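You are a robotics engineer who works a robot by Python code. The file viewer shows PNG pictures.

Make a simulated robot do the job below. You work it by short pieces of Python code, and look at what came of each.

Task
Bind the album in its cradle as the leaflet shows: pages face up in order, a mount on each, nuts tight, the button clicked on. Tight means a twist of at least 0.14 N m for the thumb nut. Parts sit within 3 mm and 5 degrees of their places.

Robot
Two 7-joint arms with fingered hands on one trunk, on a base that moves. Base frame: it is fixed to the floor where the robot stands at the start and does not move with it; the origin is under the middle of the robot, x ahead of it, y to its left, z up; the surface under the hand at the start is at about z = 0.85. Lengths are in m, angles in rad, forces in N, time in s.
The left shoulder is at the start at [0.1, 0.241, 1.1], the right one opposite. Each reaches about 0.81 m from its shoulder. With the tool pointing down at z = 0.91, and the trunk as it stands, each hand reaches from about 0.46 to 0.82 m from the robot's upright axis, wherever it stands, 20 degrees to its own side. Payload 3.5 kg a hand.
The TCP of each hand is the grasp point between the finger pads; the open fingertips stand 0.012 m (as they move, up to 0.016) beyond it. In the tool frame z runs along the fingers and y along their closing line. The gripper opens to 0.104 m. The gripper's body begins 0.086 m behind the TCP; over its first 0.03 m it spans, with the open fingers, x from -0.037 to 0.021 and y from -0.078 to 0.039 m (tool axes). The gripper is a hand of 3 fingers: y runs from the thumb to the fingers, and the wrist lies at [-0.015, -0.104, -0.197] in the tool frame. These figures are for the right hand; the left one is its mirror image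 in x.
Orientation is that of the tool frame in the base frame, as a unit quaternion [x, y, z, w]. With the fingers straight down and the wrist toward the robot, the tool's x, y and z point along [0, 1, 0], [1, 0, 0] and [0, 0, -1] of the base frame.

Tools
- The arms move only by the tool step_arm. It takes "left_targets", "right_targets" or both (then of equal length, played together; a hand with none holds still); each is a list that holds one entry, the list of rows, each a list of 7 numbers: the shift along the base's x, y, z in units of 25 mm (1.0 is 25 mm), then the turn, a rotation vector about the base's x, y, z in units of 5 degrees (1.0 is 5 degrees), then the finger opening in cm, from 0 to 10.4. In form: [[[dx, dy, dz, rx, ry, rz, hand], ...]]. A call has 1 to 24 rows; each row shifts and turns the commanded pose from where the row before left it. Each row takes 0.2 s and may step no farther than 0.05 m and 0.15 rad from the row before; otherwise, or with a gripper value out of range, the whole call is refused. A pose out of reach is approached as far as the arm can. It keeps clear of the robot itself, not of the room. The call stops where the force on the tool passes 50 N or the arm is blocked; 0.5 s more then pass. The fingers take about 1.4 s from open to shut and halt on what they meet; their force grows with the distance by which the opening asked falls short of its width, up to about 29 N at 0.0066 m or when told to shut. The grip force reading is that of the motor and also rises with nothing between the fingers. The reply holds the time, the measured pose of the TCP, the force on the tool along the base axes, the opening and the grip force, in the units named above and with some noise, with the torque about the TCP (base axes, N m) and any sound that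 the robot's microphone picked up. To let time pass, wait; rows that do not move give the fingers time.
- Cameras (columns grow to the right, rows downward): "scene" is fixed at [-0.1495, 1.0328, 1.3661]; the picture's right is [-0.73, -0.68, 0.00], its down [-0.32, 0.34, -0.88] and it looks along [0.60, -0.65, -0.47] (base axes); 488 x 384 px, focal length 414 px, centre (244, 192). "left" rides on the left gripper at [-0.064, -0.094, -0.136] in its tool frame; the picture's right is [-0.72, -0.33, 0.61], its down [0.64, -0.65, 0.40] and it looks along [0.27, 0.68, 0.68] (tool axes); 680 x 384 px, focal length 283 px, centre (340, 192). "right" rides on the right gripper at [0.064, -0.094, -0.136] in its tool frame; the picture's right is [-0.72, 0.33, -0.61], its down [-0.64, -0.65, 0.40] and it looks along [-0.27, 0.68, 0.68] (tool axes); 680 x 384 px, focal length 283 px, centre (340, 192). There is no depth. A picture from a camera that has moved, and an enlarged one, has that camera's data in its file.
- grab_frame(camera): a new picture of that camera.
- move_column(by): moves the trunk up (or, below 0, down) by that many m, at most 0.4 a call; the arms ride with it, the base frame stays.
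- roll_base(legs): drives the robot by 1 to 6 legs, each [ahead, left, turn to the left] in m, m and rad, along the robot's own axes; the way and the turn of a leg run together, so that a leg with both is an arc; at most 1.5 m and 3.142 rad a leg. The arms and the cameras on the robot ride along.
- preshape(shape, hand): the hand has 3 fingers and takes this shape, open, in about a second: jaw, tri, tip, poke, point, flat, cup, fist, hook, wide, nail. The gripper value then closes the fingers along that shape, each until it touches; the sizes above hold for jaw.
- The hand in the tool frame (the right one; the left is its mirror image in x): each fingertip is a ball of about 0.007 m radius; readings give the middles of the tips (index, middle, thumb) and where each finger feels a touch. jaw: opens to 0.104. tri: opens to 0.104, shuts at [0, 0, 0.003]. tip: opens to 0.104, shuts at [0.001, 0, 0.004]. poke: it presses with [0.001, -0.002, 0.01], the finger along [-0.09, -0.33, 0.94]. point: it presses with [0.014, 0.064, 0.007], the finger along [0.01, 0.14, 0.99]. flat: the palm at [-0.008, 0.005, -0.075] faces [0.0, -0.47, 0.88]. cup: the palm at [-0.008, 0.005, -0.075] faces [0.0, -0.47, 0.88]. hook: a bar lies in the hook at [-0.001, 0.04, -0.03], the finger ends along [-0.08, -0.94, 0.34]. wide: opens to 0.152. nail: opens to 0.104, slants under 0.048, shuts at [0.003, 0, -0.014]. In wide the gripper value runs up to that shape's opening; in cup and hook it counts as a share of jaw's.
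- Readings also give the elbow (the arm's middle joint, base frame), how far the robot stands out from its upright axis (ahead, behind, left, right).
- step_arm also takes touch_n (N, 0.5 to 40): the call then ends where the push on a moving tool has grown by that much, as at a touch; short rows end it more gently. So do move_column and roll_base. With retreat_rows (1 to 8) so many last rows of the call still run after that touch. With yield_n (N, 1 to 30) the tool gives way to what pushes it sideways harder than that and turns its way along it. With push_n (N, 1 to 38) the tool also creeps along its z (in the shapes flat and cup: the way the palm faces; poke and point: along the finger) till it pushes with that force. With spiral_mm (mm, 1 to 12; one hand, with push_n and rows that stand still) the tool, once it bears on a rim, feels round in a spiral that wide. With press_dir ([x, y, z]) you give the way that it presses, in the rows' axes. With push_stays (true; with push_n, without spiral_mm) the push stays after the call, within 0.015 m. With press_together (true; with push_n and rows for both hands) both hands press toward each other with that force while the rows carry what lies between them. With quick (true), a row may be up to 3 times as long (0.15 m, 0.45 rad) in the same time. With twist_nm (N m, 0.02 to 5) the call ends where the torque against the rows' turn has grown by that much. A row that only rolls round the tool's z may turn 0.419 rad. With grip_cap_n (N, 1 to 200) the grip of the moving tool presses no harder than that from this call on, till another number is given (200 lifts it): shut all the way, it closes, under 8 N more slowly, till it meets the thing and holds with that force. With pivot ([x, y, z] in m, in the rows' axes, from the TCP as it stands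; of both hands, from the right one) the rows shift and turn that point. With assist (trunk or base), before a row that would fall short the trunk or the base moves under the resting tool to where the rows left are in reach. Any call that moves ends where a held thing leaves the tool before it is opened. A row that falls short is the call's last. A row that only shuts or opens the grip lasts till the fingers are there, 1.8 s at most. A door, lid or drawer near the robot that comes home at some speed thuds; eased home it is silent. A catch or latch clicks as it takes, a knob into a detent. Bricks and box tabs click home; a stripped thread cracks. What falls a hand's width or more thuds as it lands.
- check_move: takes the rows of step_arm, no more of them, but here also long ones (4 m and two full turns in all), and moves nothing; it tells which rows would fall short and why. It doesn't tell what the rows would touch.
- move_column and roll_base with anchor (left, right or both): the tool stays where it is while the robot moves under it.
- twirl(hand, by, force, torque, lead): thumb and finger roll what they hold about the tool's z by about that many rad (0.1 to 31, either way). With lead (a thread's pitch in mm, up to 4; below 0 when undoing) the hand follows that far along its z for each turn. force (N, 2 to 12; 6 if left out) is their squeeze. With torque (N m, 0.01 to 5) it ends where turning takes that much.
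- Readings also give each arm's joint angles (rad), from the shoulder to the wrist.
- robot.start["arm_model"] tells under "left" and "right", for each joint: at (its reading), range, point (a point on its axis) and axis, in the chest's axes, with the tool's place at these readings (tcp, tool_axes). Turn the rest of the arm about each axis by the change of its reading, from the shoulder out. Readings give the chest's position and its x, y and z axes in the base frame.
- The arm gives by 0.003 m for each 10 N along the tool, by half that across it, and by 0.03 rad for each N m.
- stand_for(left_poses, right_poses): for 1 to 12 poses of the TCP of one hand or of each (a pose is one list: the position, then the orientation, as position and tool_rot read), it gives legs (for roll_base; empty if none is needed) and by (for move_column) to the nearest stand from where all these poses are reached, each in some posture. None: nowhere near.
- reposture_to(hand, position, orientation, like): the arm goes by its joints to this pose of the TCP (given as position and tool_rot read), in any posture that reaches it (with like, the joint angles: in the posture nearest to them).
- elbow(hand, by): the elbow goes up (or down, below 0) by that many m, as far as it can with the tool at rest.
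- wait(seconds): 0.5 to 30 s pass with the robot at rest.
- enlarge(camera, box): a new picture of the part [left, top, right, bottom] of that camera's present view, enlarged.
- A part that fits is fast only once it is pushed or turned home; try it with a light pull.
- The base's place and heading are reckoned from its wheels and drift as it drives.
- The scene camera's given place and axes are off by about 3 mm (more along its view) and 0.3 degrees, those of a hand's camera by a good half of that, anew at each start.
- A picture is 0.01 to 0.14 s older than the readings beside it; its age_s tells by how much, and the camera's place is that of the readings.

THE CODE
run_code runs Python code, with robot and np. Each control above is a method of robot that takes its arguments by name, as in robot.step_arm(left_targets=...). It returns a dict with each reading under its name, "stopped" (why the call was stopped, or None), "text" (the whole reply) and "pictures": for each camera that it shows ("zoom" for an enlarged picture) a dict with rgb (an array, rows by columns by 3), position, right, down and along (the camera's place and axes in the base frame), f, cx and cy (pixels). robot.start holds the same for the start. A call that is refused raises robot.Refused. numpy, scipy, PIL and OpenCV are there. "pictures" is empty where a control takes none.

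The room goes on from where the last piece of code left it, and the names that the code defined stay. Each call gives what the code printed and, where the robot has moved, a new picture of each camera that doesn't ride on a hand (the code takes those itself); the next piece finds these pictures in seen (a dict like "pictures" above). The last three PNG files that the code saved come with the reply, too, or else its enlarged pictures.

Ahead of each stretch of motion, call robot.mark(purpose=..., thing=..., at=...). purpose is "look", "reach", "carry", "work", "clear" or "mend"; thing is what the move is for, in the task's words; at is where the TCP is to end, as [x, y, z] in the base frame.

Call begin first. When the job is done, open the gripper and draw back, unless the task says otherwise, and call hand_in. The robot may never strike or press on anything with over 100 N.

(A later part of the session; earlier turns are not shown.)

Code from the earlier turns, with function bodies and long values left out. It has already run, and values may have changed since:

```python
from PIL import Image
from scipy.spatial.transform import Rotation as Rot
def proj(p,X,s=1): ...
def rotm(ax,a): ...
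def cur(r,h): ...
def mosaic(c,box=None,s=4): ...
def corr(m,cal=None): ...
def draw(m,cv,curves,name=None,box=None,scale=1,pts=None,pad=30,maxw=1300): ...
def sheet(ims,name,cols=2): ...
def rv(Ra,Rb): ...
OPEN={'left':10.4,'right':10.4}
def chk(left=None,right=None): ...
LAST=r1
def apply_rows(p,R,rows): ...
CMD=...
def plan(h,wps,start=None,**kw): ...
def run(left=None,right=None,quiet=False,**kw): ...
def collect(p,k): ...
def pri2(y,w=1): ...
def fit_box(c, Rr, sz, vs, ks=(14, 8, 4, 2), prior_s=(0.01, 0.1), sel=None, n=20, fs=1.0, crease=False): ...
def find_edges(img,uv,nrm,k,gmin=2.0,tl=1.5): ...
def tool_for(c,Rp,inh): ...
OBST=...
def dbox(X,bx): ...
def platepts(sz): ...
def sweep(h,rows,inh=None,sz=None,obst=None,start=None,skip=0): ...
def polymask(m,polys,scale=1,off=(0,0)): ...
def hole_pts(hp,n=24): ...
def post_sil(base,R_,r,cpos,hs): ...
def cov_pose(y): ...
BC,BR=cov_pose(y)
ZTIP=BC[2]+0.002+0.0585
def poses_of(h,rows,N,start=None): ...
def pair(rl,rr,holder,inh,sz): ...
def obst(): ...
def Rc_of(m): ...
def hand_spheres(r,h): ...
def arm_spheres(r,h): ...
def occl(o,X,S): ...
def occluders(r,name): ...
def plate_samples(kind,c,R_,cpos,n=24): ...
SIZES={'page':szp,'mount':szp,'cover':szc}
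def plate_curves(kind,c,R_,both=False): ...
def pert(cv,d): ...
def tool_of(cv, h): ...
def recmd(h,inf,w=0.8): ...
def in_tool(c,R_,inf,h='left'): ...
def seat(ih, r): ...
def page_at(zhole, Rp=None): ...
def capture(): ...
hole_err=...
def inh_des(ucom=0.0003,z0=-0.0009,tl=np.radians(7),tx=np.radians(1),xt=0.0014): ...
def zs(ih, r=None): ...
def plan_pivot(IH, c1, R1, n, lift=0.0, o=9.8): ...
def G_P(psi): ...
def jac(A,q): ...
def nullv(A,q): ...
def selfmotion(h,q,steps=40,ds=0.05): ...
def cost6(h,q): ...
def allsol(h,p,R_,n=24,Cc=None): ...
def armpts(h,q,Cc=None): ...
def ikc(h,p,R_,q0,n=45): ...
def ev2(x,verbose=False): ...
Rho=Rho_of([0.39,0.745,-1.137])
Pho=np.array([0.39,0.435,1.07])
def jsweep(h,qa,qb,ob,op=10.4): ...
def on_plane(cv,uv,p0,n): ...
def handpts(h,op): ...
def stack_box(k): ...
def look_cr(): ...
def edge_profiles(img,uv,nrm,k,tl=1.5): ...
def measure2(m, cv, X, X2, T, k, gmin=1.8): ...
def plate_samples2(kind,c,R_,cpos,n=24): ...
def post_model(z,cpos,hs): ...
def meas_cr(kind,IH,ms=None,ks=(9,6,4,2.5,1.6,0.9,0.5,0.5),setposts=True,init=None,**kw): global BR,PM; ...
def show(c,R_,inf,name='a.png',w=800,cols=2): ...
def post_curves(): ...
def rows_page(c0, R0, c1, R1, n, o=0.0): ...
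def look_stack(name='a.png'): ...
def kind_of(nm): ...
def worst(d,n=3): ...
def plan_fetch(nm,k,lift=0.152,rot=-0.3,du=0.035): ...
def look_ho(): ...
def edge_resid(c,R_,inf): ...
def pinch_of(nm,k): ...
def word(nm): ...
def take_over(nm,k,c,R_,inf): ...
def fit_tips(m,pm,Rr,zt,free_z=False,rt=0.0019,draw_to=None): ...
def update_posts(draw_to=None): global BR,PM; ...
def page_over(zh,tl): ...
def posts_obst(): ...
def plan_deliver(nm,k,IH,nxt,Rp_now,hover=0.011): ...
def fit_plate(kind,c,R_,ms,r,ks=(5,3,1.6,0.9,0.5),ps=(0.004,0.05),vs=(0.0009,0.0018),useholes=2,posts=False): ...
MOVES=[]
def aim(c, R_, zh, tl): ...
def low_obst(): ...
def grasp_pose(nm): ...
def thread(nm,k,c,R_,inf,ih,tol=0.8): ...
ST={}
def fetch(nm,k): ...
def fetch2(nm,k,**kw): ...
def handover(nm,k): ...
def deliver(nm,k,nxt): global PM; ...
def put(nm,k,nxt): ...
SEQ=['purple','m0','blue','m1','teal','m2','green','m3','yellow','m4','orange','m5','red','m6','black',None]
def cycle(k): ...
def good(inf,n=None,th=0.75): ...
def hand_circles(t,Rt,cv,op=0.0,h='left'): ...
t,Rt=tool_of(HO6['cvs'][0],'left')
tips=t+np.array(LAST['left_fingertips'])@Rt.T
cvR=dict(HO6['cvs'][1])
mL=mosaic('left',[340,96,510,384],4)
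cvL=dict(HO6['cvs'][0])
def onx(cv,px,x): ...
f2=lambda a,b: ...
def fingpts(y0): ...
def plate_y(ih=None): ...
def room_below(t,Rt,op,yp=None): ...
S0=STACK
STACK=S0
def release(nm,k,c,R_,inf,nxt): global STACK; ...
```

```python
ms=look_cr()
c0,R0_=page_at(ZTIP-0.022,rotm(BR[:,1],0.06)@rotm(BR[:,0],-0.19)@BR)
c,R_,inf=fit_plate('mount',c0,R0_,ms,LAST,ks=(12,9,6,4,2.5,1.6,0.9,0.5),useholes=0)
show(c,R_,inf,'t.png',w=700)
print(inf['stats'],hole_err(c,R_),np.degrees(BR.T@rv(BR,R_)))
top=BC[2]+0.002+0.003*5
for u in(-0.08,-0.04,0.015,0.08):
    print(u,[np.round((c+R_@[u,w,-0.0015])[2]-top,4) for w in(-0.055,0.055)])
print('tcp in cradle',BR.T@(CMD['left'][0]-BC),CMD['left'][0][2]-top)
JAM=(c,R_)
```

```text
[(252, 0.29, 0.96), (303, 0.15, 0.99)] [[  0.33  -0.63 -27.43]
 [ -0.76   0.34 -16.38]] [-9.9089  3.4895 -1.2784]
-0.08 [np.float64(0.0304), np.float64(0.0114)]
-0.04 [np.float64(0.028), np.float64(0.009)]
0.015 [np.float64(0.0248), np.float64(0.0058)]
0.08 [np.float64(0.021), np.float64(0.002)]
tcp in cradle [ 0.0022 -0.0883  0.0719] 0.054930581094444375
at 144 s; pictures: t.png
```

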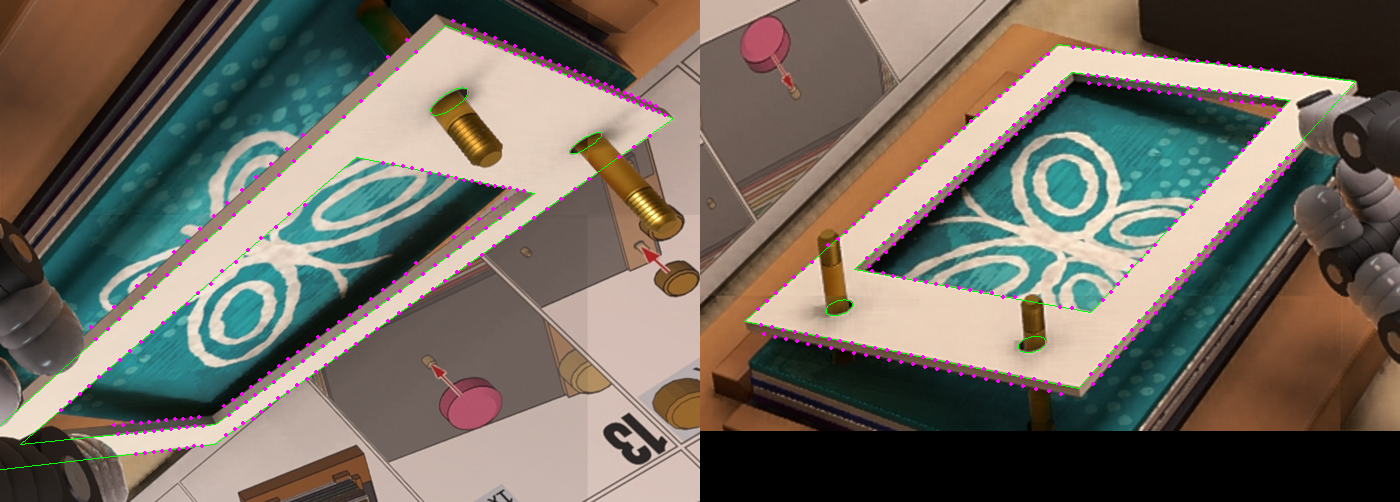

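```python
def pat(c,R_,u=None,depth=0.011):
    p0,R0=CMD['left'];op=OPEN['left'];P,rad=fingpts(op/200+0.0075)
    if u is None: u=float((BR.T@(p0-BC))[0])+0.008
    e=c+R_@[u,-0.055,0.0015];tip=P[0]
    p1=e+BR@[0,0.004,0]-R0@tip+[0,0,0.0075+0.008]
    bx=(c,R_,np.array([0.16,0.11,0.003]));gap=[d for d in np.arange(0,0.03,0.0005) if (dbox(p1+P@R0.T-[0,0,d],bx)-rad).min()<0][0]
    rl=plan('left',[(p1-R0[:,2]*0.012+[0,0,0.002],R0,(0.4,0.4)),(p1,R0)],v=0.015)
    ps=[apply_rows(p0,R0,rl[:i+1])[0] for i in range(len(rl))];print('gap',gap,'clear',[round((dbox(q+P@R0.T,bx)-rad).min()*1000,1) for q in ps],'room',room_below(p1,R0,op))
    dz=gap+depth;n=int(np.ceil(dz/0.005));rd=[[0,0,-dz/n/0.025,0,0,0,op]]*n
    print(chk(left=rl+rd));return rl,rd,p1-[0,0,dz]
S0=STACK;STACK=5;rl,rd,pe=pat(*JAM);STACK=S0
robot.mark(purpose='mend',thing='mount',at=list(map(float,pe)))
r=run(left=rl,quiet=True);r=run(left=rd,touch_n=4)
def lies(nm):
    m=mosaic('scene',[122,192,300,384],4);zc=BC[2]+0.002+0.003*(STACK-1)+SIZES[kind_of(nm)][2]/2
    c,R_,inf=fit_plate(kind_of(nm),*page_at(zc),[m],LAST,ks=(3,2,1.2,0.7),ps=(0.002,0.02),useholes=0)
    print('lies at',np.round(BR.T@(c-page_at(zc)[0])*1000,1),np.round(np.degrees(BR.T@rv(BR,R_)),1),inf['stats'])
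    draw(m,corr(m),plate_curves(kind_of(nm),*page_at(zc))[:1]+post_curves(),'s.png',box=[50,120,620,600],scale=1.8)
    return inf['stats'][0][2]>0.85 and np.abs(BR.T@rv(BR,R_))[:2].max()<0.012
print(lies('m2'))
```

```text
gap 0.006 clear [np.float64(14.9), np.float64(10.3), np.float64(5.0)] room 0.02650000000000003
(7, 'every row is in reach')
  err left [-0.6 -1.6  1.5] [0.29 0.15 0.07]
t=146.6 stopped=None
 left p=[0.2513, 0.639, 0.9339] F=[0.4, -0.1, -0.2] M=[-0.03, -0.01, 0.0] op=0.0134 gf=0.0 q=[-0.74, 0.66, 1.15, 2.32, -1.48, 1.04, -0.39]
   left joints allow a turn about the tool's z of=[0.524, -4.712] 
 left joints allow a turn about the tool's z of: [0.524, -4.712]
lies at [-1.  -2.6  1. ] [ 0.1  0.  -1.1] [(250, 0.14, 0.96)]
True
at 147 s; pictures: scene, s.png
```

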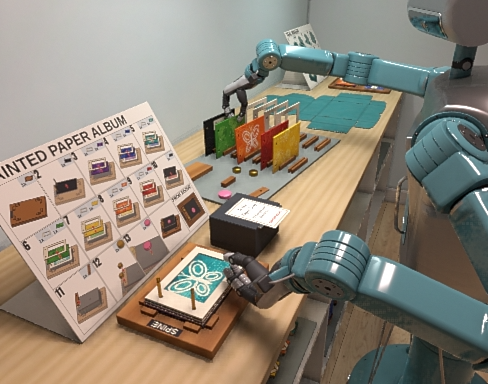

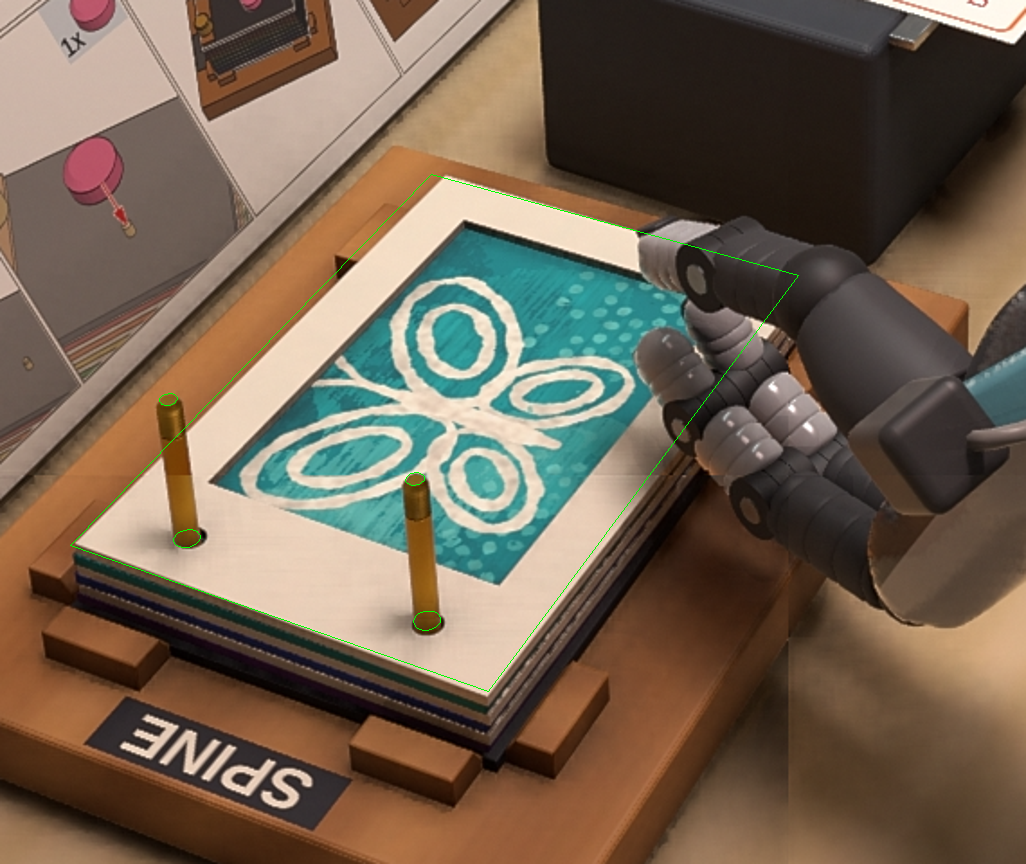

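```python
def pinch_of(nm,k):
    kd=kind_of(nm)
    if kd=='mount':
        u,psi=0.04,np.radians(25);w=-0.0475-(0.004*np.cos(psi)-0.002*np.sin(psi))
    else:
        u,psi=0.05,np.radians(35);w=-SIZES[kd][1]/2+0.0065
    return np.array([u,w,0]),psi,np.radians(7.5 if k<=14 else 8.5)
q0=np.array(LAST['left_joint angles'])
for nm,k in(('green',7),('m3',8),('black',15)):
    gp,psi,tl=pinch_of(nm,k);IHk=(G_P(psi).T@(-gp),G_P(psi).T)
    for z in(0.011,-0.025):
        t_,Rt_=tool_for(*page_over(ZTIP+z,tl),IHk);print(nm,z,ikc('left',t_,Rt_,q0))
    print(' ho',ikc('left',Pho+Rho@gp,Rho@G_P(psi),np.array([-0.33,1.19,0.82,2.2,-1.08,1.03,-1.63])))
print(robot.start['arm_model']['left'])
```

```text
green 0.011 (array([-0.4462,  0.6805,  1.0932,  2.2464, -1.3599,  1.3226, -0.5588]), np.float64(4.748399899425483e-16))
green -0.025 (array([-0.4514,  0.6194,  1.007 ,  2.2137, -1.4095,  1.2855, -0.6586]), np.float64(2.281369968880352e-16))
 ho (array([-0.1194,  1.1818,  0.5916,  2.309 , -1.232 ,  1.048 , -1.5119]), np.float64(3.677863855116733e-16))
m3 0.011 (array([-0.4455,  0.6091,  1.1198,  2.3502, -1.5072,  1.2959, -0.3729]), np.float64(2.317840122838458e-16))
m3 -0.025 (array([-0.4501,  0.5368,  1.0306,  2.3169, -1.5625,  1.2546, -0.4777]), np.float64(2.469178317995787e-16))
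 ho (array([-0.1582,  1.0392,  0.6396,  2.3539, -1.3018,  1.0039, -1.4267]), np.float64(4.1854896632366566e-16))
black 0.011 (array([-0.4478,  0.6755,  1.1014,  2.2433, -1.3416,  1.3266, -0.5573]), np.float64(3.446145863409508e-16))
black -0.025 (array([-0.4534,  0.6147,  1.0154,  2.2106, -1.3907,  1.2906, -0.6579]), np.float64(3.7341636590712627e-16))
 ho (array([-0.1241,  1.1736,  0.5998,  2.3073, -1.2308,  1.0569, -1.5177]), np.float64(1.2454000049138767e-16))
{'at': [-0.69307, 1.39661, 2.0916, 2.13873, 1.87344, -2.0101, 0.46129], 'range': [[-1.15192, 2.96706], [-0.40143, 2.56563], [-2.56563, 2.56563], [0.03491, 2.51327], [-2.86234, 2.86234], [-2.00713, 2.00713], [-3.00197, 3.00197]], 'point': [[0.02, 0.1735, 0.0], [0.02, 0.2405, 0.0], [0.01, 0.3296, -0.0121], [-0.0087, 0.5419, -0.0122], [0.0087, 0.5322, 0.0793], [0.046, 0.4559, 0.2485], [0.088, 0.4559, 0.213]], 'axis': [[0.0, -1.0, 0.0], [0.7693, 0.0, -0.6389], [0.1108, -0.9849, 0.1334], [0.9804, 0.0862, -0.1772], [-0.197, 0.403, -0.8938], [-0.2868, -0.8954, -0.3405], [-0.7647, -0.0001, 0.6444]], 'slides': [False, False, False, False, False, False, False], 'tcp': [0.1918, 0.4408, 0.0795], 'tool_axes': [[0.0001, 1.0, 0.0002], [0.9748, -0.0001, 0.2229], [0.2229, 0.0001, -0.9748]]}
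at 147 s; pictures: none, as the robot has not moved
```

```python
rl,rr,inhR,pH=plan_fetch('green',7)
print(worst(sweep('left',rl,obst={**OBST,**posts_obst(),'stack':stack_box(STACK)}),4))
print([np.round(apply_rows(*CMD['left'],rl[:i+1])[0]-CMD['left'][0],3).tolist() for i in range(4)])
pr=pair(rl,rr,'right',inhR,SIZES['page']);print(pr[1].min(),pr[3].min(),chk(left=rl,right=rr))
if pr[3].min()>0.012:
    fetch('green',7);handover('green',7)
```

```text
[('stack', (0.003, 0)), ('cradle', (0.012, 0)), ('table', (0.029, 0)), ('box', (0.055, 15))]
[[0.002, -0.006, 0.009], [0.006, -0.016, 0.026], [0.012, -0.03, 0.049], [0.018, -0.044, 0.069]]
0.098 0.014 (16, 'every row is in reach')
green right touch [[0.007, -0.0003, 0.0043], [-0.0096, 0.0001, 0.0045], [0.0002, -0.003, 0.0021]] 25.0
(16, 'every row is in reach') [('orange', (0.017, 6)), ('black', (0.036, 2)), ('m5', (0.044, 2)), ('red', (0.046, 7))] 0.099 0.014
at hand-over [ 4.5 -1.   3.6] [-3.  -3.4  2.3] [(172, 0.26, 0.95), (159, 0.25, 0.99), (100, 0.26, 0.91)] qL [-0.33  1.22  0.8   2.22 -1.09  1.06 -1.66]
round it: tcp error in plate [ 0.1 -0.1  0.4] [(165, 0.26, 0.98), (160, 0.25, 0.99), (128, 0.34, 0.91)]
left touch [[-0.0061, 0.001, 0.003], [0.0114, 0.0011, 0.0038], [-0.0004, -0.003, 0.0029]] 24.8 [-0.06, 0.19, 0.07]
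held by left: tcp in plate [ 49.9 -48.3   0.3] turn [ 4.3  0.9 -5.9] [(169, 0.26, 0.98), (157, 0.23, 0.97), (102, 0.39, 0.84)] [[-0.0054, 0.0024, 0.0033], [0.0103, 0.0009, 0.0033], [-0.0003, -0.0006, 0.0029]] 0.017
at 156 s; pictures: scene, h.png
```

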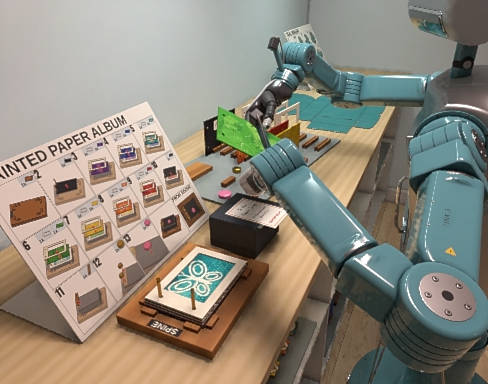

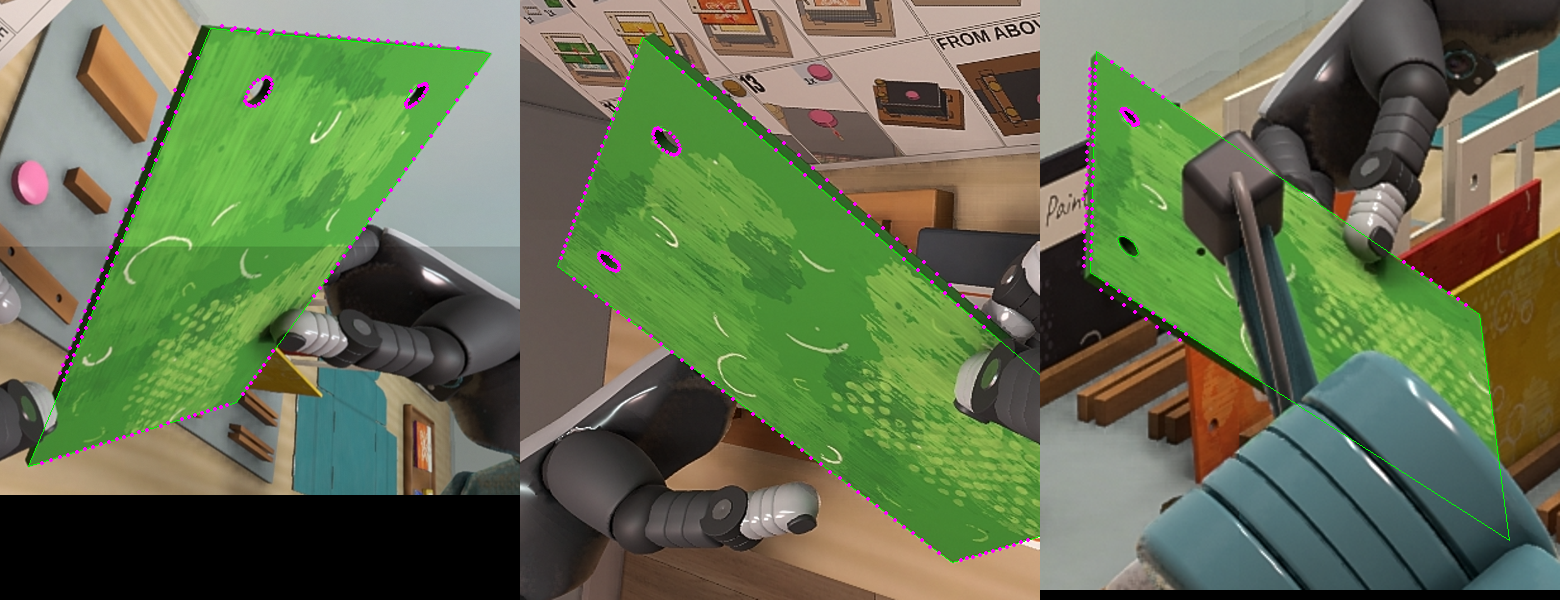

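```python
deliver('green',7,'m3');put('green',7,'m3')
for m_ in MOVES[-3:]: print(m_)
```

```text
posts vs first place [-0.5  -0.32  0.  ] -0.15 step [-0.    0.06  0.11] 0.4 [0.11 0.1 ]
(17, 'every row is in reach') [('post1', (0.011, 13)), ('post-1', (0.011, 13)), ('stack', (0.022, 13))] [('m3', (0.019, 16))]
qL [-0.68  0.78  1.18  2.32 -1.39  1.15 -0.55]
tcp in page [ 50.2 -48.4  -1. ] turn in hand [-1.2  -0.88 -0.5 ] [(169, 0.16, 0.95), (188, 0.23, 0.99), (2, 0.63, 1.0), (44, 0.58, 0.93)] 
 tool-cmd [-0.9  0.4  1.9] posts moved [-0.   -0.   -0.26] 
 holes [[-1.42, -2.72, 12.99], [-0.3, -2.69, 14.54]] tilt [-1.32 -7.13  1.09]
tcp in page [ 50.3 -48.3  -0.5] turn in hand [-0.05  0.14 -1.69] [(108, 0.6, 0.73), (191, 0.26, 0.98), (0, 0, 0), (26, 0.53, 0.85)] 
 tool-cmd [-0.2  0.1  1.7] posts moved [ 0.    0.01 -0.12] 
 holes [[0.72, -0.16, 0.35], [0.54, -0.16, 1.29]] tilt [-0.85 -8.51 -0.1 ]
Traceback (most recent call last):
  File "code98", line 1, in <module>
    deliver('green',7,'m3');put('green',7,'m3')
                            ~~~^^^^^^^^^^^^^^^^
  File "code78", line 52, in put
    c,R_,inf,ih=thread(nm,k,ST['c'],ST['R'],ST['inf'],ST['IH']);ST.update(c=c,R=R_,inf=inf,IH=ih);show(c,R_,inf,'t.png',w=600);assert good(inf)
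                ~~~~~~^^^^^^^^^^^^^^^^^^^^^^^^^^^^^^^^^^^^^^^^^
  File "code78", line 15, in thread
    c,R_,inf,ih=meas_cr(kd,ih,setposts=False,ks=(4,2.5,1.6,0.9,0.5,0.5));assert good(inf)
                                                                                ~~~~^^^^^
AssertionError
at 161 s; pictures: scene, t.png
```

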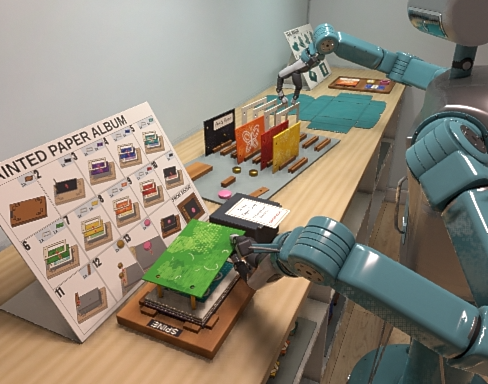

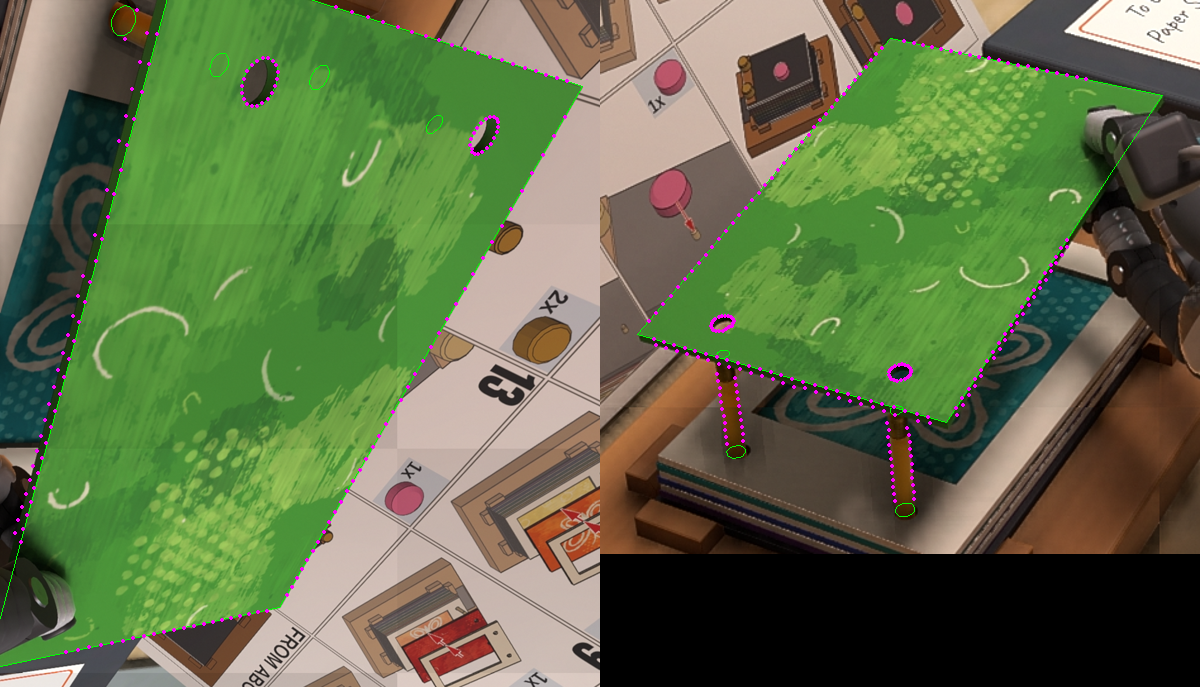

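```python
ih0=ST['IH'];ih1=(rotm([0,0,1],np.radians(-1.69))@ih0[0],rotm([0,0,1],np.radians(-1.69))@ih0[1])
c,R_,inf,ih=meas_cr('page',ih1,setposts=False,ks=(7,5,3,1.6,0.9,0.5,0.5));show(c,R_,inf,'t.png',w=700)
print(LAST['left_touch'],LAST['left_fingertips'],LAST['left_contact_force'],LAST['left_finger_force'])
```

```text
tcp in page [ 49.7 -50.2   2.3] turn in hand [ 0.29  0.4  -0.36] [(128, 0.67, 0.63), (190, 0.35, 0.93), (0, 0, 0), (26, 0.54, 0.85)] 
 tool-cmd [-0.7 -0.7  3. ] posts moved [-0.    0.01 -0.08] 
 holes [[2.71, 1.22, -1.61], [2.39, 1.23, -0.81]] tilt [-0.73 -8.86 -0.23]
[[-0.0056, 0.0019, 0.0034], [0.0126, -0.0011, 0.0035], [0.0002, -0.0014, 0.0027]] [[-0.005, 0.0061, 0.0023], [0.0129, 0.0031, 0.0028], [-0.0009, -0.0069, 0.0024]] [0.3, 2.2, -0.1] 24.6
at 161 s; pictures: t.png
```

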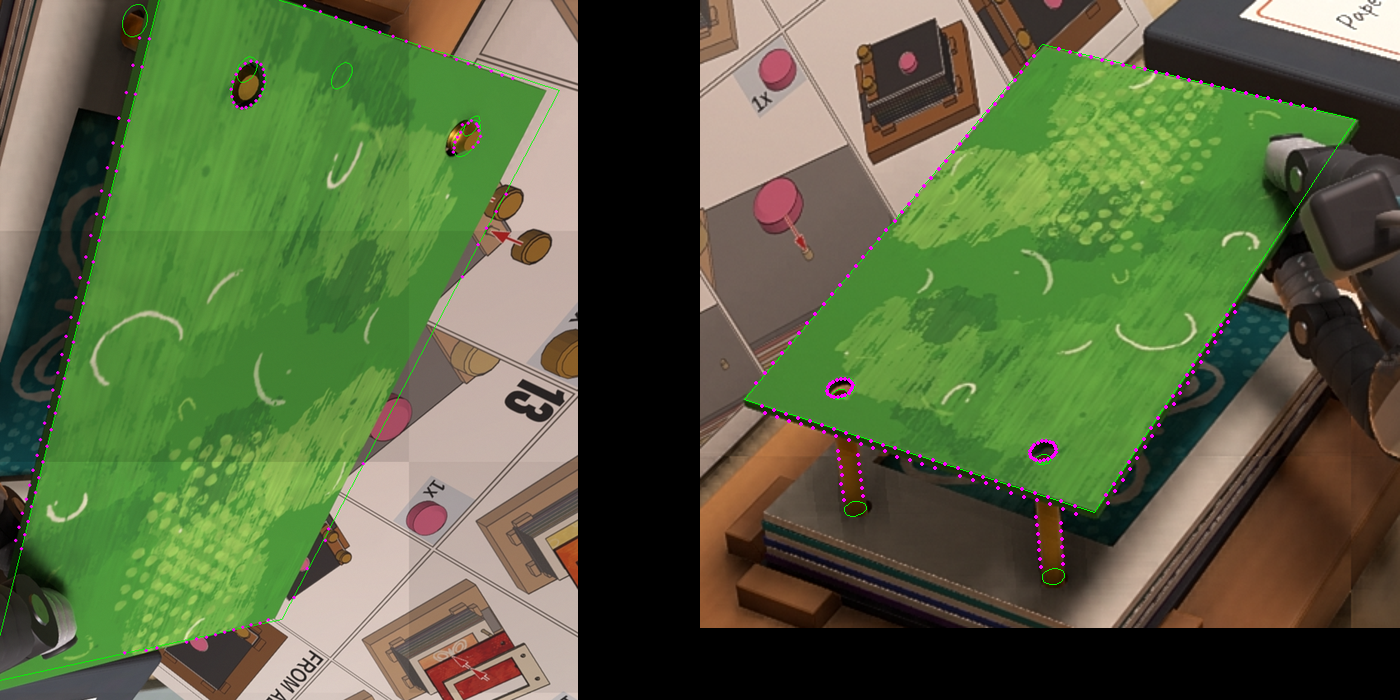

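```python
def meas_multi(kd,IH,ms=None,**kw):
    ms=ms or look_cr();best=None;p_,Rt_=cur(LAST,'left')
    for ax,az in((0,0),(-1.5,0),(-3,0),(-1.5,-1.5),(-3,-1.5),(0,-1.5),(1.5,0),(0,1.5)):
        Q=Rot.from_rotvec(np.radians([ax,0,az])).as_matrix()
        c,R_,inf=fit_plate(kd,p_+Rt_@Q@IH[0],Rt_@Q@IH[1],ms,LAST,ks=(5,3,1.6,0.9,0.5,0.5),posts=True,**kw)
        sc=sum(s[0]*s[2] for s in inf['stats'][:2])
        if best is None or sc>best[0]: best=(sc,c,R_,inf)
        if good(inf,th=0.89): best=(sc,c,R_,inf);break
    sc,c,R_,inf=best;ih=in_tool(c,R_,inf);t,Rt=tool_of(inf['cvs'][0],'left')
    print('tcp in page',np.round(-ih[1].T@ih[0]*1000,1),'turn in hand',np.round(np.degrees(rv(IH[1],ih[1])),2),inf['stats'],'\n tool-cmd',np.round((t-CMD['left'][0])*1000,1),'posts moved',np.round(inf['pz']*1000,2),'\n holes',hole_err(c,R_).tolist(),'tilt',np.round(np.degrees(BR.T@rv(BR,R_)),2))
    return c,R_,inf,ih
c,R_,inf,ih=meas_multi('page',ST['IH']);show(c,R_,inf,'t.png',w=700)
```

```text
tcp in page [ 50.2 -49.3   0.9] turn in hand [-0.15  0.24 -1.96] [(108, 0.66, 0.72), (190, 0.31, 0.98), (0, 0, 0), (26, 0.54, 0.85)] 
 tool-cmd [-0.8 -0.2  2.8] posts moved [-0.    0.01 -0.07] 
 holes [[1.28, 0.22, -0.26], [1.03, 0.23, 0.76]] tilt [-0.93 -8.62 -0.15]
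at 161 s; pictures: t.png
```

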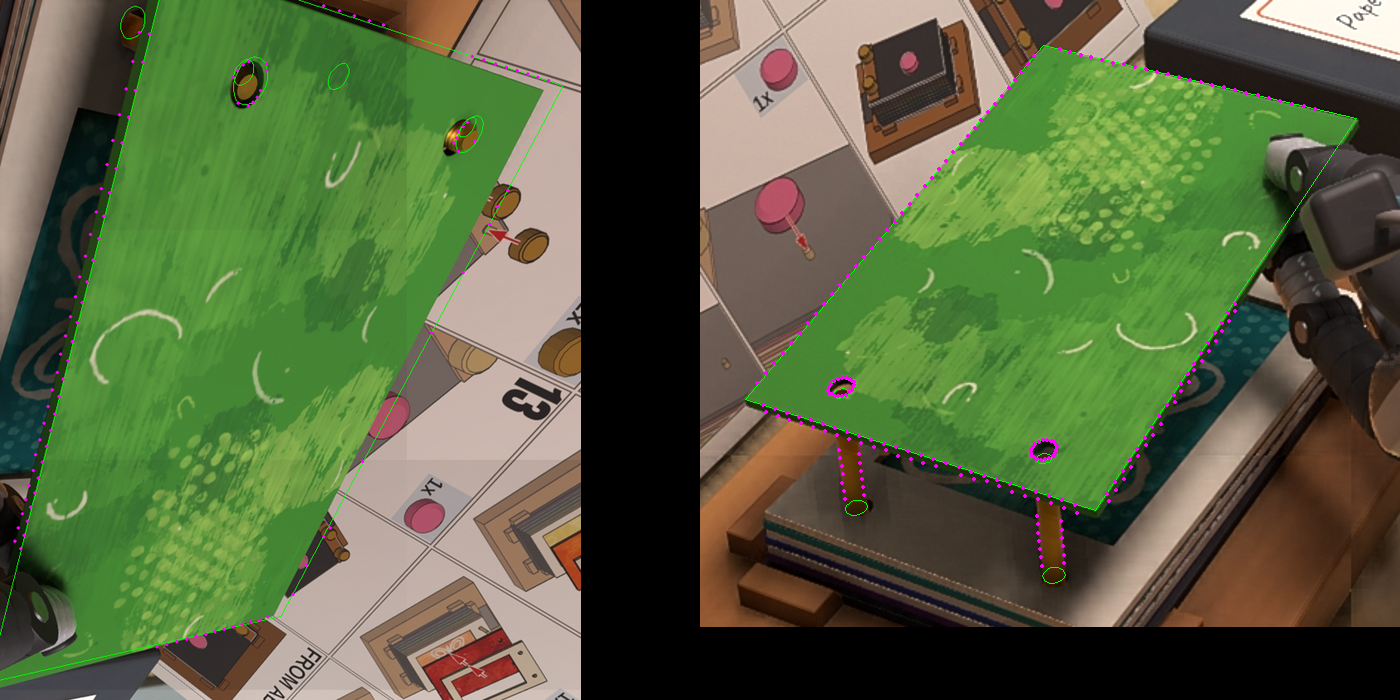

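```python
ms=look_cr();p_,Rt_=cur(LAST,'left');IH=ST['IH'];ims=[]
for cam in('left','scene'):
    z=robot.grab_frame(camera=cam)['pictures'][cam];print(cam,{k:v for k,v in z.items() if k in('age_s','position')})
for m in ms:
    best=None
    for ax,az in((0,0),(-2,0),(-4,0),(-2,-2),(-4,-2),(0,-2),(-2,-4),(0,-4)):
        Q=Rot.from_rotvec(np.radians([ax,0,az])).as_matrix()
        c,R_,inf=fit_plate('page',p_+Rt_@Q@IH[0],Rt_@Q@IH[1],[m],LAST,ks=(5,3,1.6,0.9,0.5,0.5))
        sc=inf['stats'][0][0]*inf['stats'][0][2]
        if best is None or sc>best[0]: best=(sc,c,R_,inf)
    sc,c,R_,inf=best;print(m['name'],inf['stats'],hole_err(c,R_).tolist(),np.degrees(BR.T@rv(BR,R_)))
    show(c,R_,inf,m['name']+'.png',w=700)
```

```text
left {'position': array([0.1572, 0.7073, 1.0456]), 'age_s': 0.027}
scene {'position': array([-0.1495,  1.0328,  1.3661]), 'age_s': 0.116}
left [(168, 0.26, 0.94)] [[2.55, -1.58, -4.23], [1.69, -1.48, -0.8]] [-3.1286 -9.4898 -0.5074]
scene [(190, 0.22, 0.99)] [[-0.02, -0.65, 1.13], [-0.36, -0.64, 2.2]] [-0.9743 -8.396  -0.2343]
at 161 s; pictures: left.png, scene.png
```

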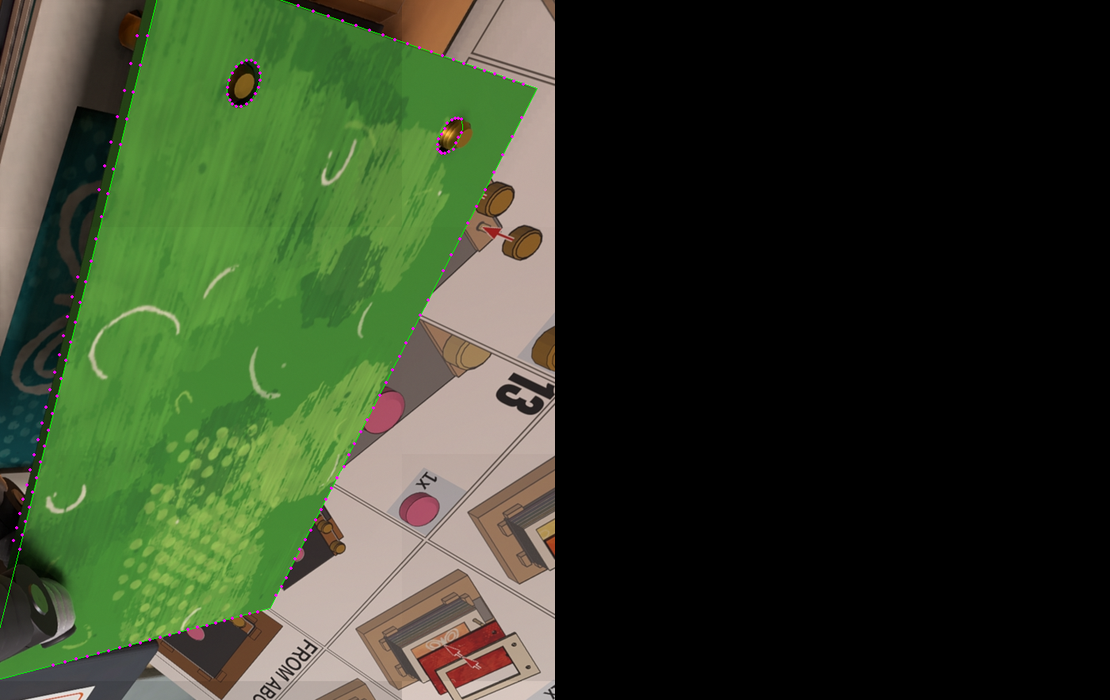

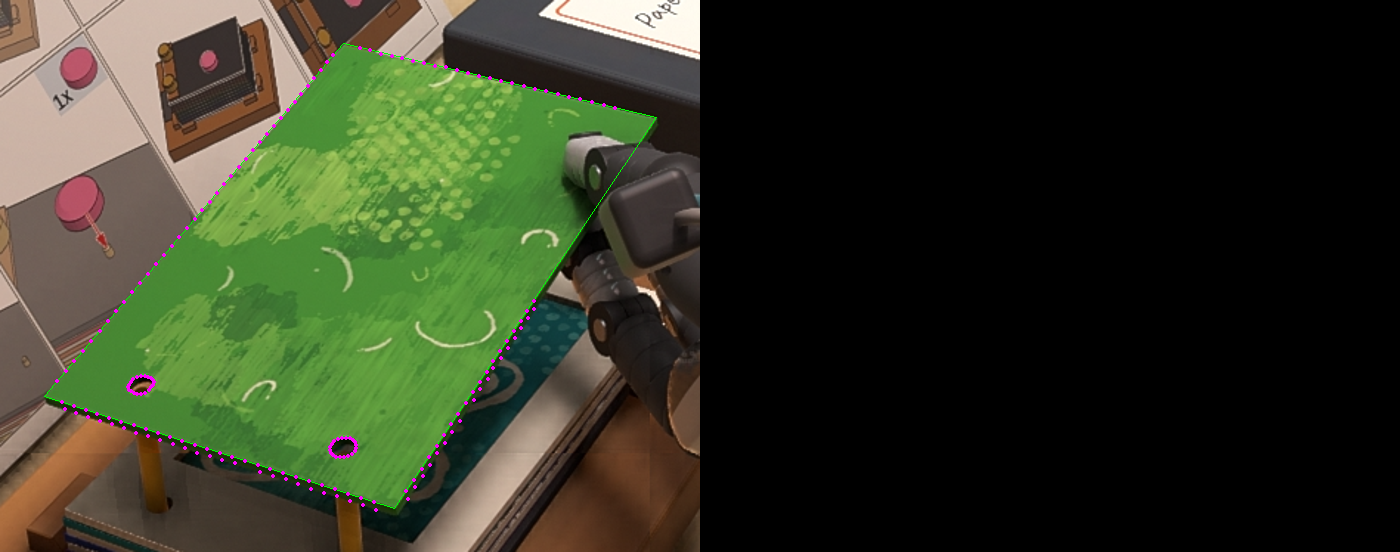

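```python
r=run(left=[[0,0,-0.004/0.025,0,0,0,0.0]]*2,touch_n=3)
Q=Rot.from_rotvec(np.radians([-2,0,-2])).as_matrix()
c,R_,inf,ih=meas_multi('page',(Q@IH[0],Q@IH[1]),useholes=0);show(c,R_,inf,'t.png',w=700)
print(LAST['left_touch'],LAST['left_fingertips'],LAST['left_contact_force'],LAST['left_finger_force'])
```

```text
err left [ 0.2 -0.9  1.6] [-0.04 -0.05  0.22]
t=161.3 stopped=None
 left p=[0.2724, 0.6068, 0.9453] F=[-0.2, -2.6, 0.8] M=[0.0, 0.02, -0.01] op=0.0 gf=25.2 q=[-0.67, 0.74, 1.11, 2.29, -1.4, 1.11, -0.64]
   left_touch=[[-0.0078, 0.002, 0.0026], [0.0129, -0.0014, 0.0022], [0.0001, -0.0015, 0.0029]]
   left joints allow a turn about the tool's z of=[3.84, -4.712] 
 left joints allow a turn about the tool's z of: [3.84, -4.712]
tcp in page [ 50.3 -48.3  -1.3] turn in hand [-0.56  0.76  0.57] [(128, 0.33, 0.83), (150, 0.24, 0.98), (0, 0, 0), (19, 0.37, 0.74)] 
 tool-cmd [0.3 0.9 2.4] posts moved [-0.04  0.05  0.07] 
 holes [[0.33, 0.93, -5.96], [-0.34, 1.01, -2.91]] tilt [-2.77 -7.07 -0.43]
[[-0.0078, 0.002, 0.0026], [0.0129, -0.0014, 0.0022], [0.0001, -0.0015, 0.0029]] [[-0.0065, 0.0062, 0.003], [0.0129, 0.0031, 0.0028], [-0.0009, -0.0069, 0.0024]] [-0.2, -2.6, 0.8] 25.2
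at 161 s; pictures: scene, t.png
```

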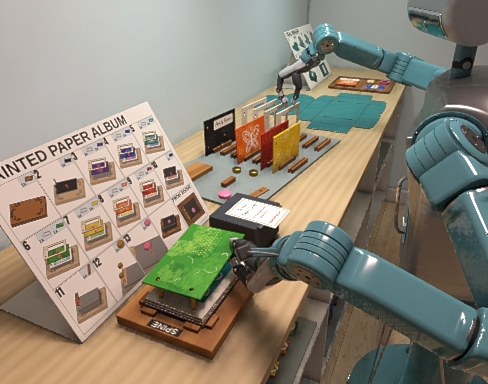

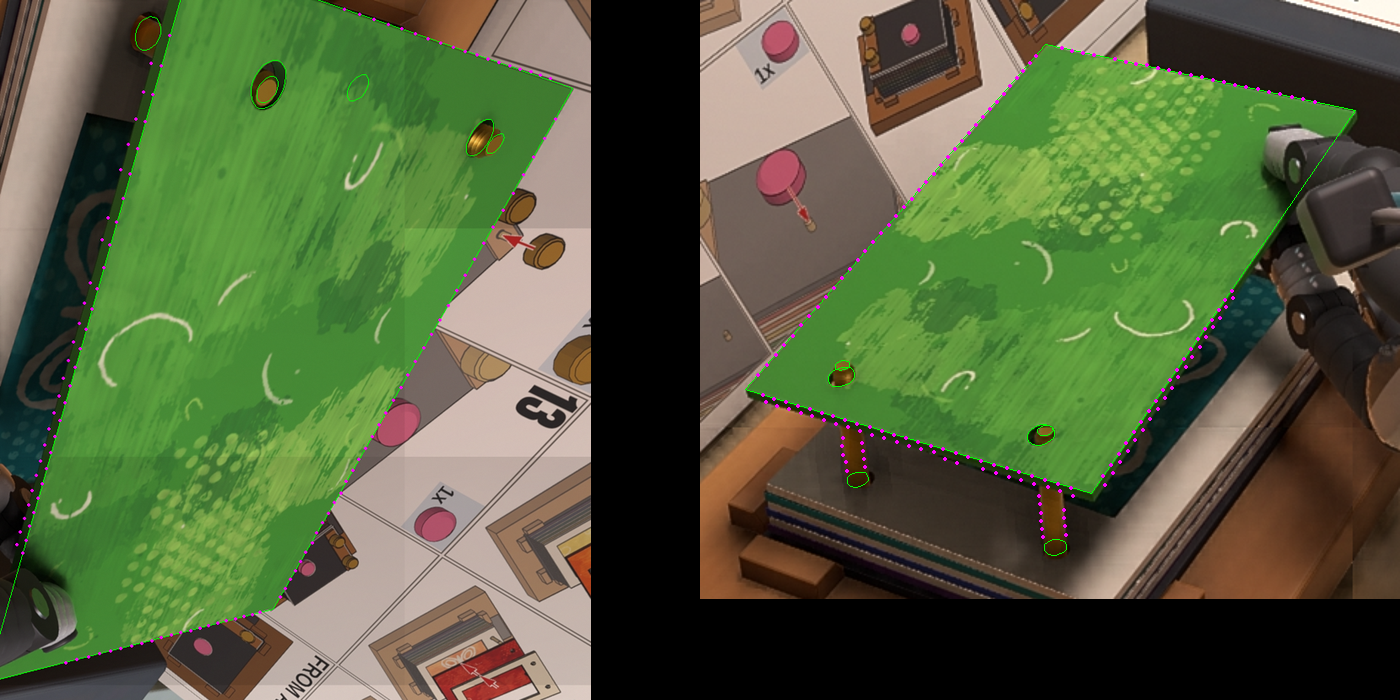

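```python
def release(nm,k,c,R_,inf,nxt):
    op=1.2 if k<9 else 1.0
    global STACK
    he=hole_err(c,R_);assert np.hypot(he[:,0],he[:,1]).max()<1.6 and he[:,2].max()<-1.0,'not threaded'
    t,Rt=tool_of(inf['cvs'][0],'left');room=room_below(t,Rt,op)
    spine=(c+R_@[-SIZES[kind_of(nm)][0]/2,0,-0.002])[2]-(BC[2]+0.002+0.003*STACK)-0.003
    d=max(0,min(room,spine));p0,R0=CMD['left'];back=-R0[:,2];n=int(np.ceil(d/0.007)) if d>0.0025 else 0
    lat=-0.7*BR@[he[:,0].mean()/1000,he[:,1].mean()/1000,0]*[1,1,0] if n else np.zeros(3)
    rl=[[lat[0]/0.025*(i==0),lat[1]/0.025*(i==0),-d/n/0.025,0,0,0,0.0] for i in range(n)];p1=p0+lat-[0,0,d if n else 0];OPEN['left']=op
    up=max(0,-room)
    rl+=[[0,0,0,0,0,0,op]]+[[0,0,up/0.025,0,0,0,op]] if up<0.002 else [[0,0,0.4*up/0.025,0,0,0,op],[0,0,0.6*up/0.025,0,0,0,op]]
    p1=p1+[0,0,up]
    pe=p1+back*0.04+[0,0,0.022];rl+=plan('left',[(p1+back*0.024+[0,0,0.0015],R0),(pe,R0)],start=(p1,R0),v=0.02)
    rr=None
    if nxt:
        pg,Rg,g=grasp_pose(nxt);rr=plan('right',[(pg,Rg)],v=0.01)
    robot.mark(purpose='clear',thing=word(nm),at=list(map(float,pe)))
    print('lowered by',round(d*1000,1),'up',round(up*1000,1),'spine gap',round((spine+0.003-d)*1000,1),chk(left=rl,right=rr)[1])
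    r=run(left=rl,right=rr,quiet=True);assert not r['stopped']
    STACK+=1
    return lies(nm)
ST.update(c=c,R=R_,inf=inf,IH=ih)
print(release('green',7,c,R_,inf,'m3'))
def pinch_of(nm,k):
    kd=kind_of(nm)
    if kd=='mount':
        u,psi=0.04,np.radians(25);w=-0.0475-(0.004*np.cos(psi)-0.002*np.sin(psi))
    else:
        u,psi=0.038,np.radians(25);w=-SIZES[kd][1]/2+0.0065
    return np.array([u,w,0]),psi,np.radians(7.5 if k<=12 else 8.5)
```

```text
lowered by 13.0 up 0 spine gap 19.5 every row is in reach
lies at [-1.6 -4.   1.3] [ 0.5 -1.9 -1.2] [(141, 0.68, 0.74)]
False
at 163 s; pictures: scene, s.png
```

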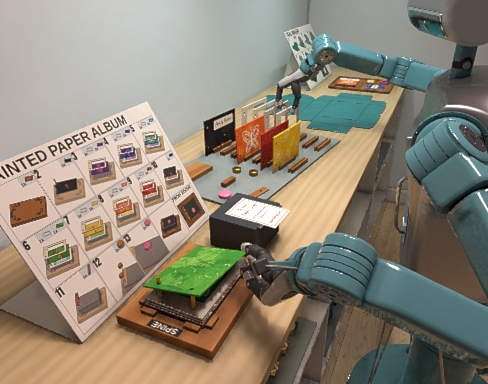

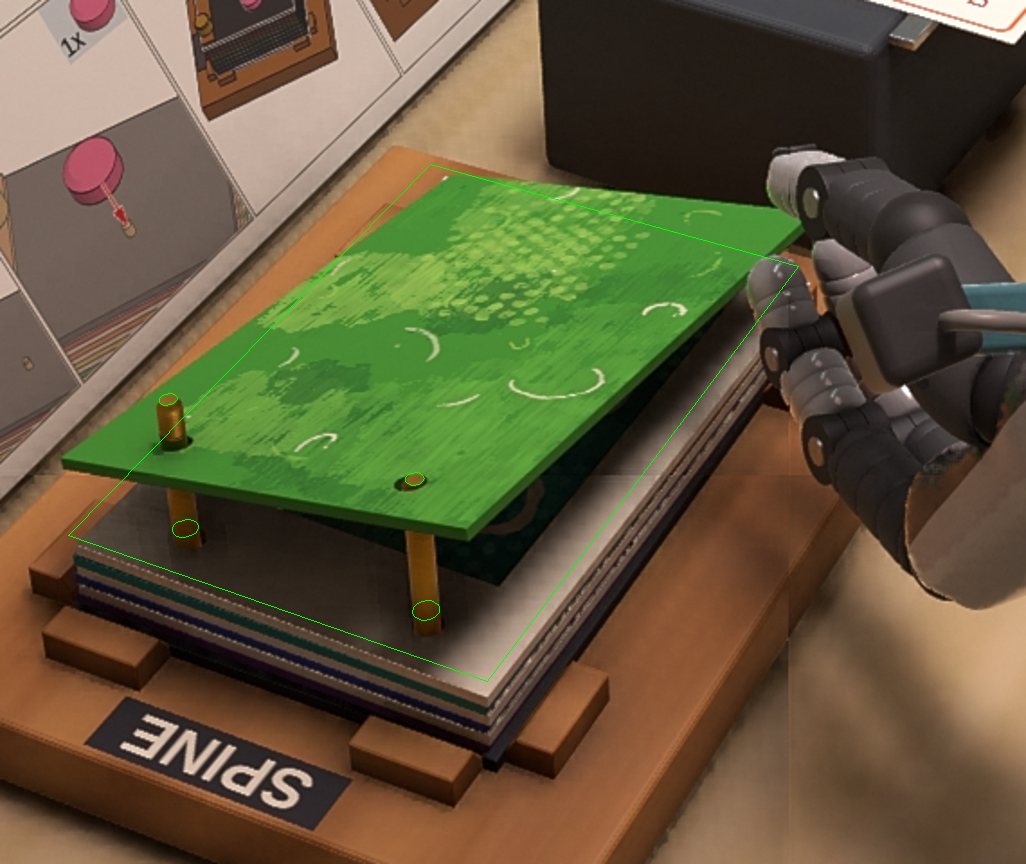

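```python
ms=look_cr();best=None
for zz,pit,rol in((-0.008,0.11,-0.17),(-0.008,0.14,-0.15),(-0.007,0.12,-0.14)):
    c0,R0_=page_at(ZTIP+zz,rotm(BR[:,1],pit)@rotm(BR[:,0],rol)@BR)
    c,R_,inf=fit_plate('page',c0,R0_,ms,LAST,ks=(12,9,6,4,2.5,1.6,0.9,0.5),useholes=0);sc=sum(s[0]*s[2] for s in inf['stats'][:2])
    if best is None or sc>best[0]: best=(sc,c,R_,inf)
sc,c,R_,inf=best
show(c,R_,inf,'t.png',w=700)
print(inf['stats'],hole_err(c,R_),np.degrees(BR.T@rv(BR,R_)))
top=BC[2]+0.002+0.003*6
for u in(-0.08,-0.04,0.015,0.08):
    print(u,[np.round((c+R_@[u,w,-0.0015])[2]-top,4) for w in(-0.055,0.055)])
print('tcp in cradle',BR.T@(CMD['left'][0]-BC),CMD['left'][0][2]-top)
JAM=(c,R_)
ims=[]
for m,cv in zip(inf['ms'],inf['cvs']):
    for s in(-1,1):
        q=proj(cv,(c+R_@[-0.067,s*0.032,0])[None])[0];h=60 if m['name']=='left' else 35
        ims.append(Image.fromarray(m['rgb']).crop((int(q[0]-h),int(q[1]-h),int(q[0]+h),int(q[1]+h))).resize((400,400),Image.BICUBIC))
sheet(ims,'f.png',cols=4)
```

```text
[(163, 0.37, 0.96), (169, 0.17, 1.0)] [[  1.29  -0.   -15.28]
 [  0.15   1.14  -3.3 ]] [-10.691    8.1709  -1.7955]
-0.08 [np.float64(0.0418), np.float64(0.0213)]
-0.04 [np.float64(0.0363), np.float64(0.0157)]
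0.015 [np.float64(0.0287), np.float64(0.0081)]
0.08 [np.float64(0.0197), np.float64(-0.0009)]
tcp in cradle [ 0.0264 -0.0823  0.0774] 0.05735689136771749
at 163 s; pictures: t.png, f.png
```

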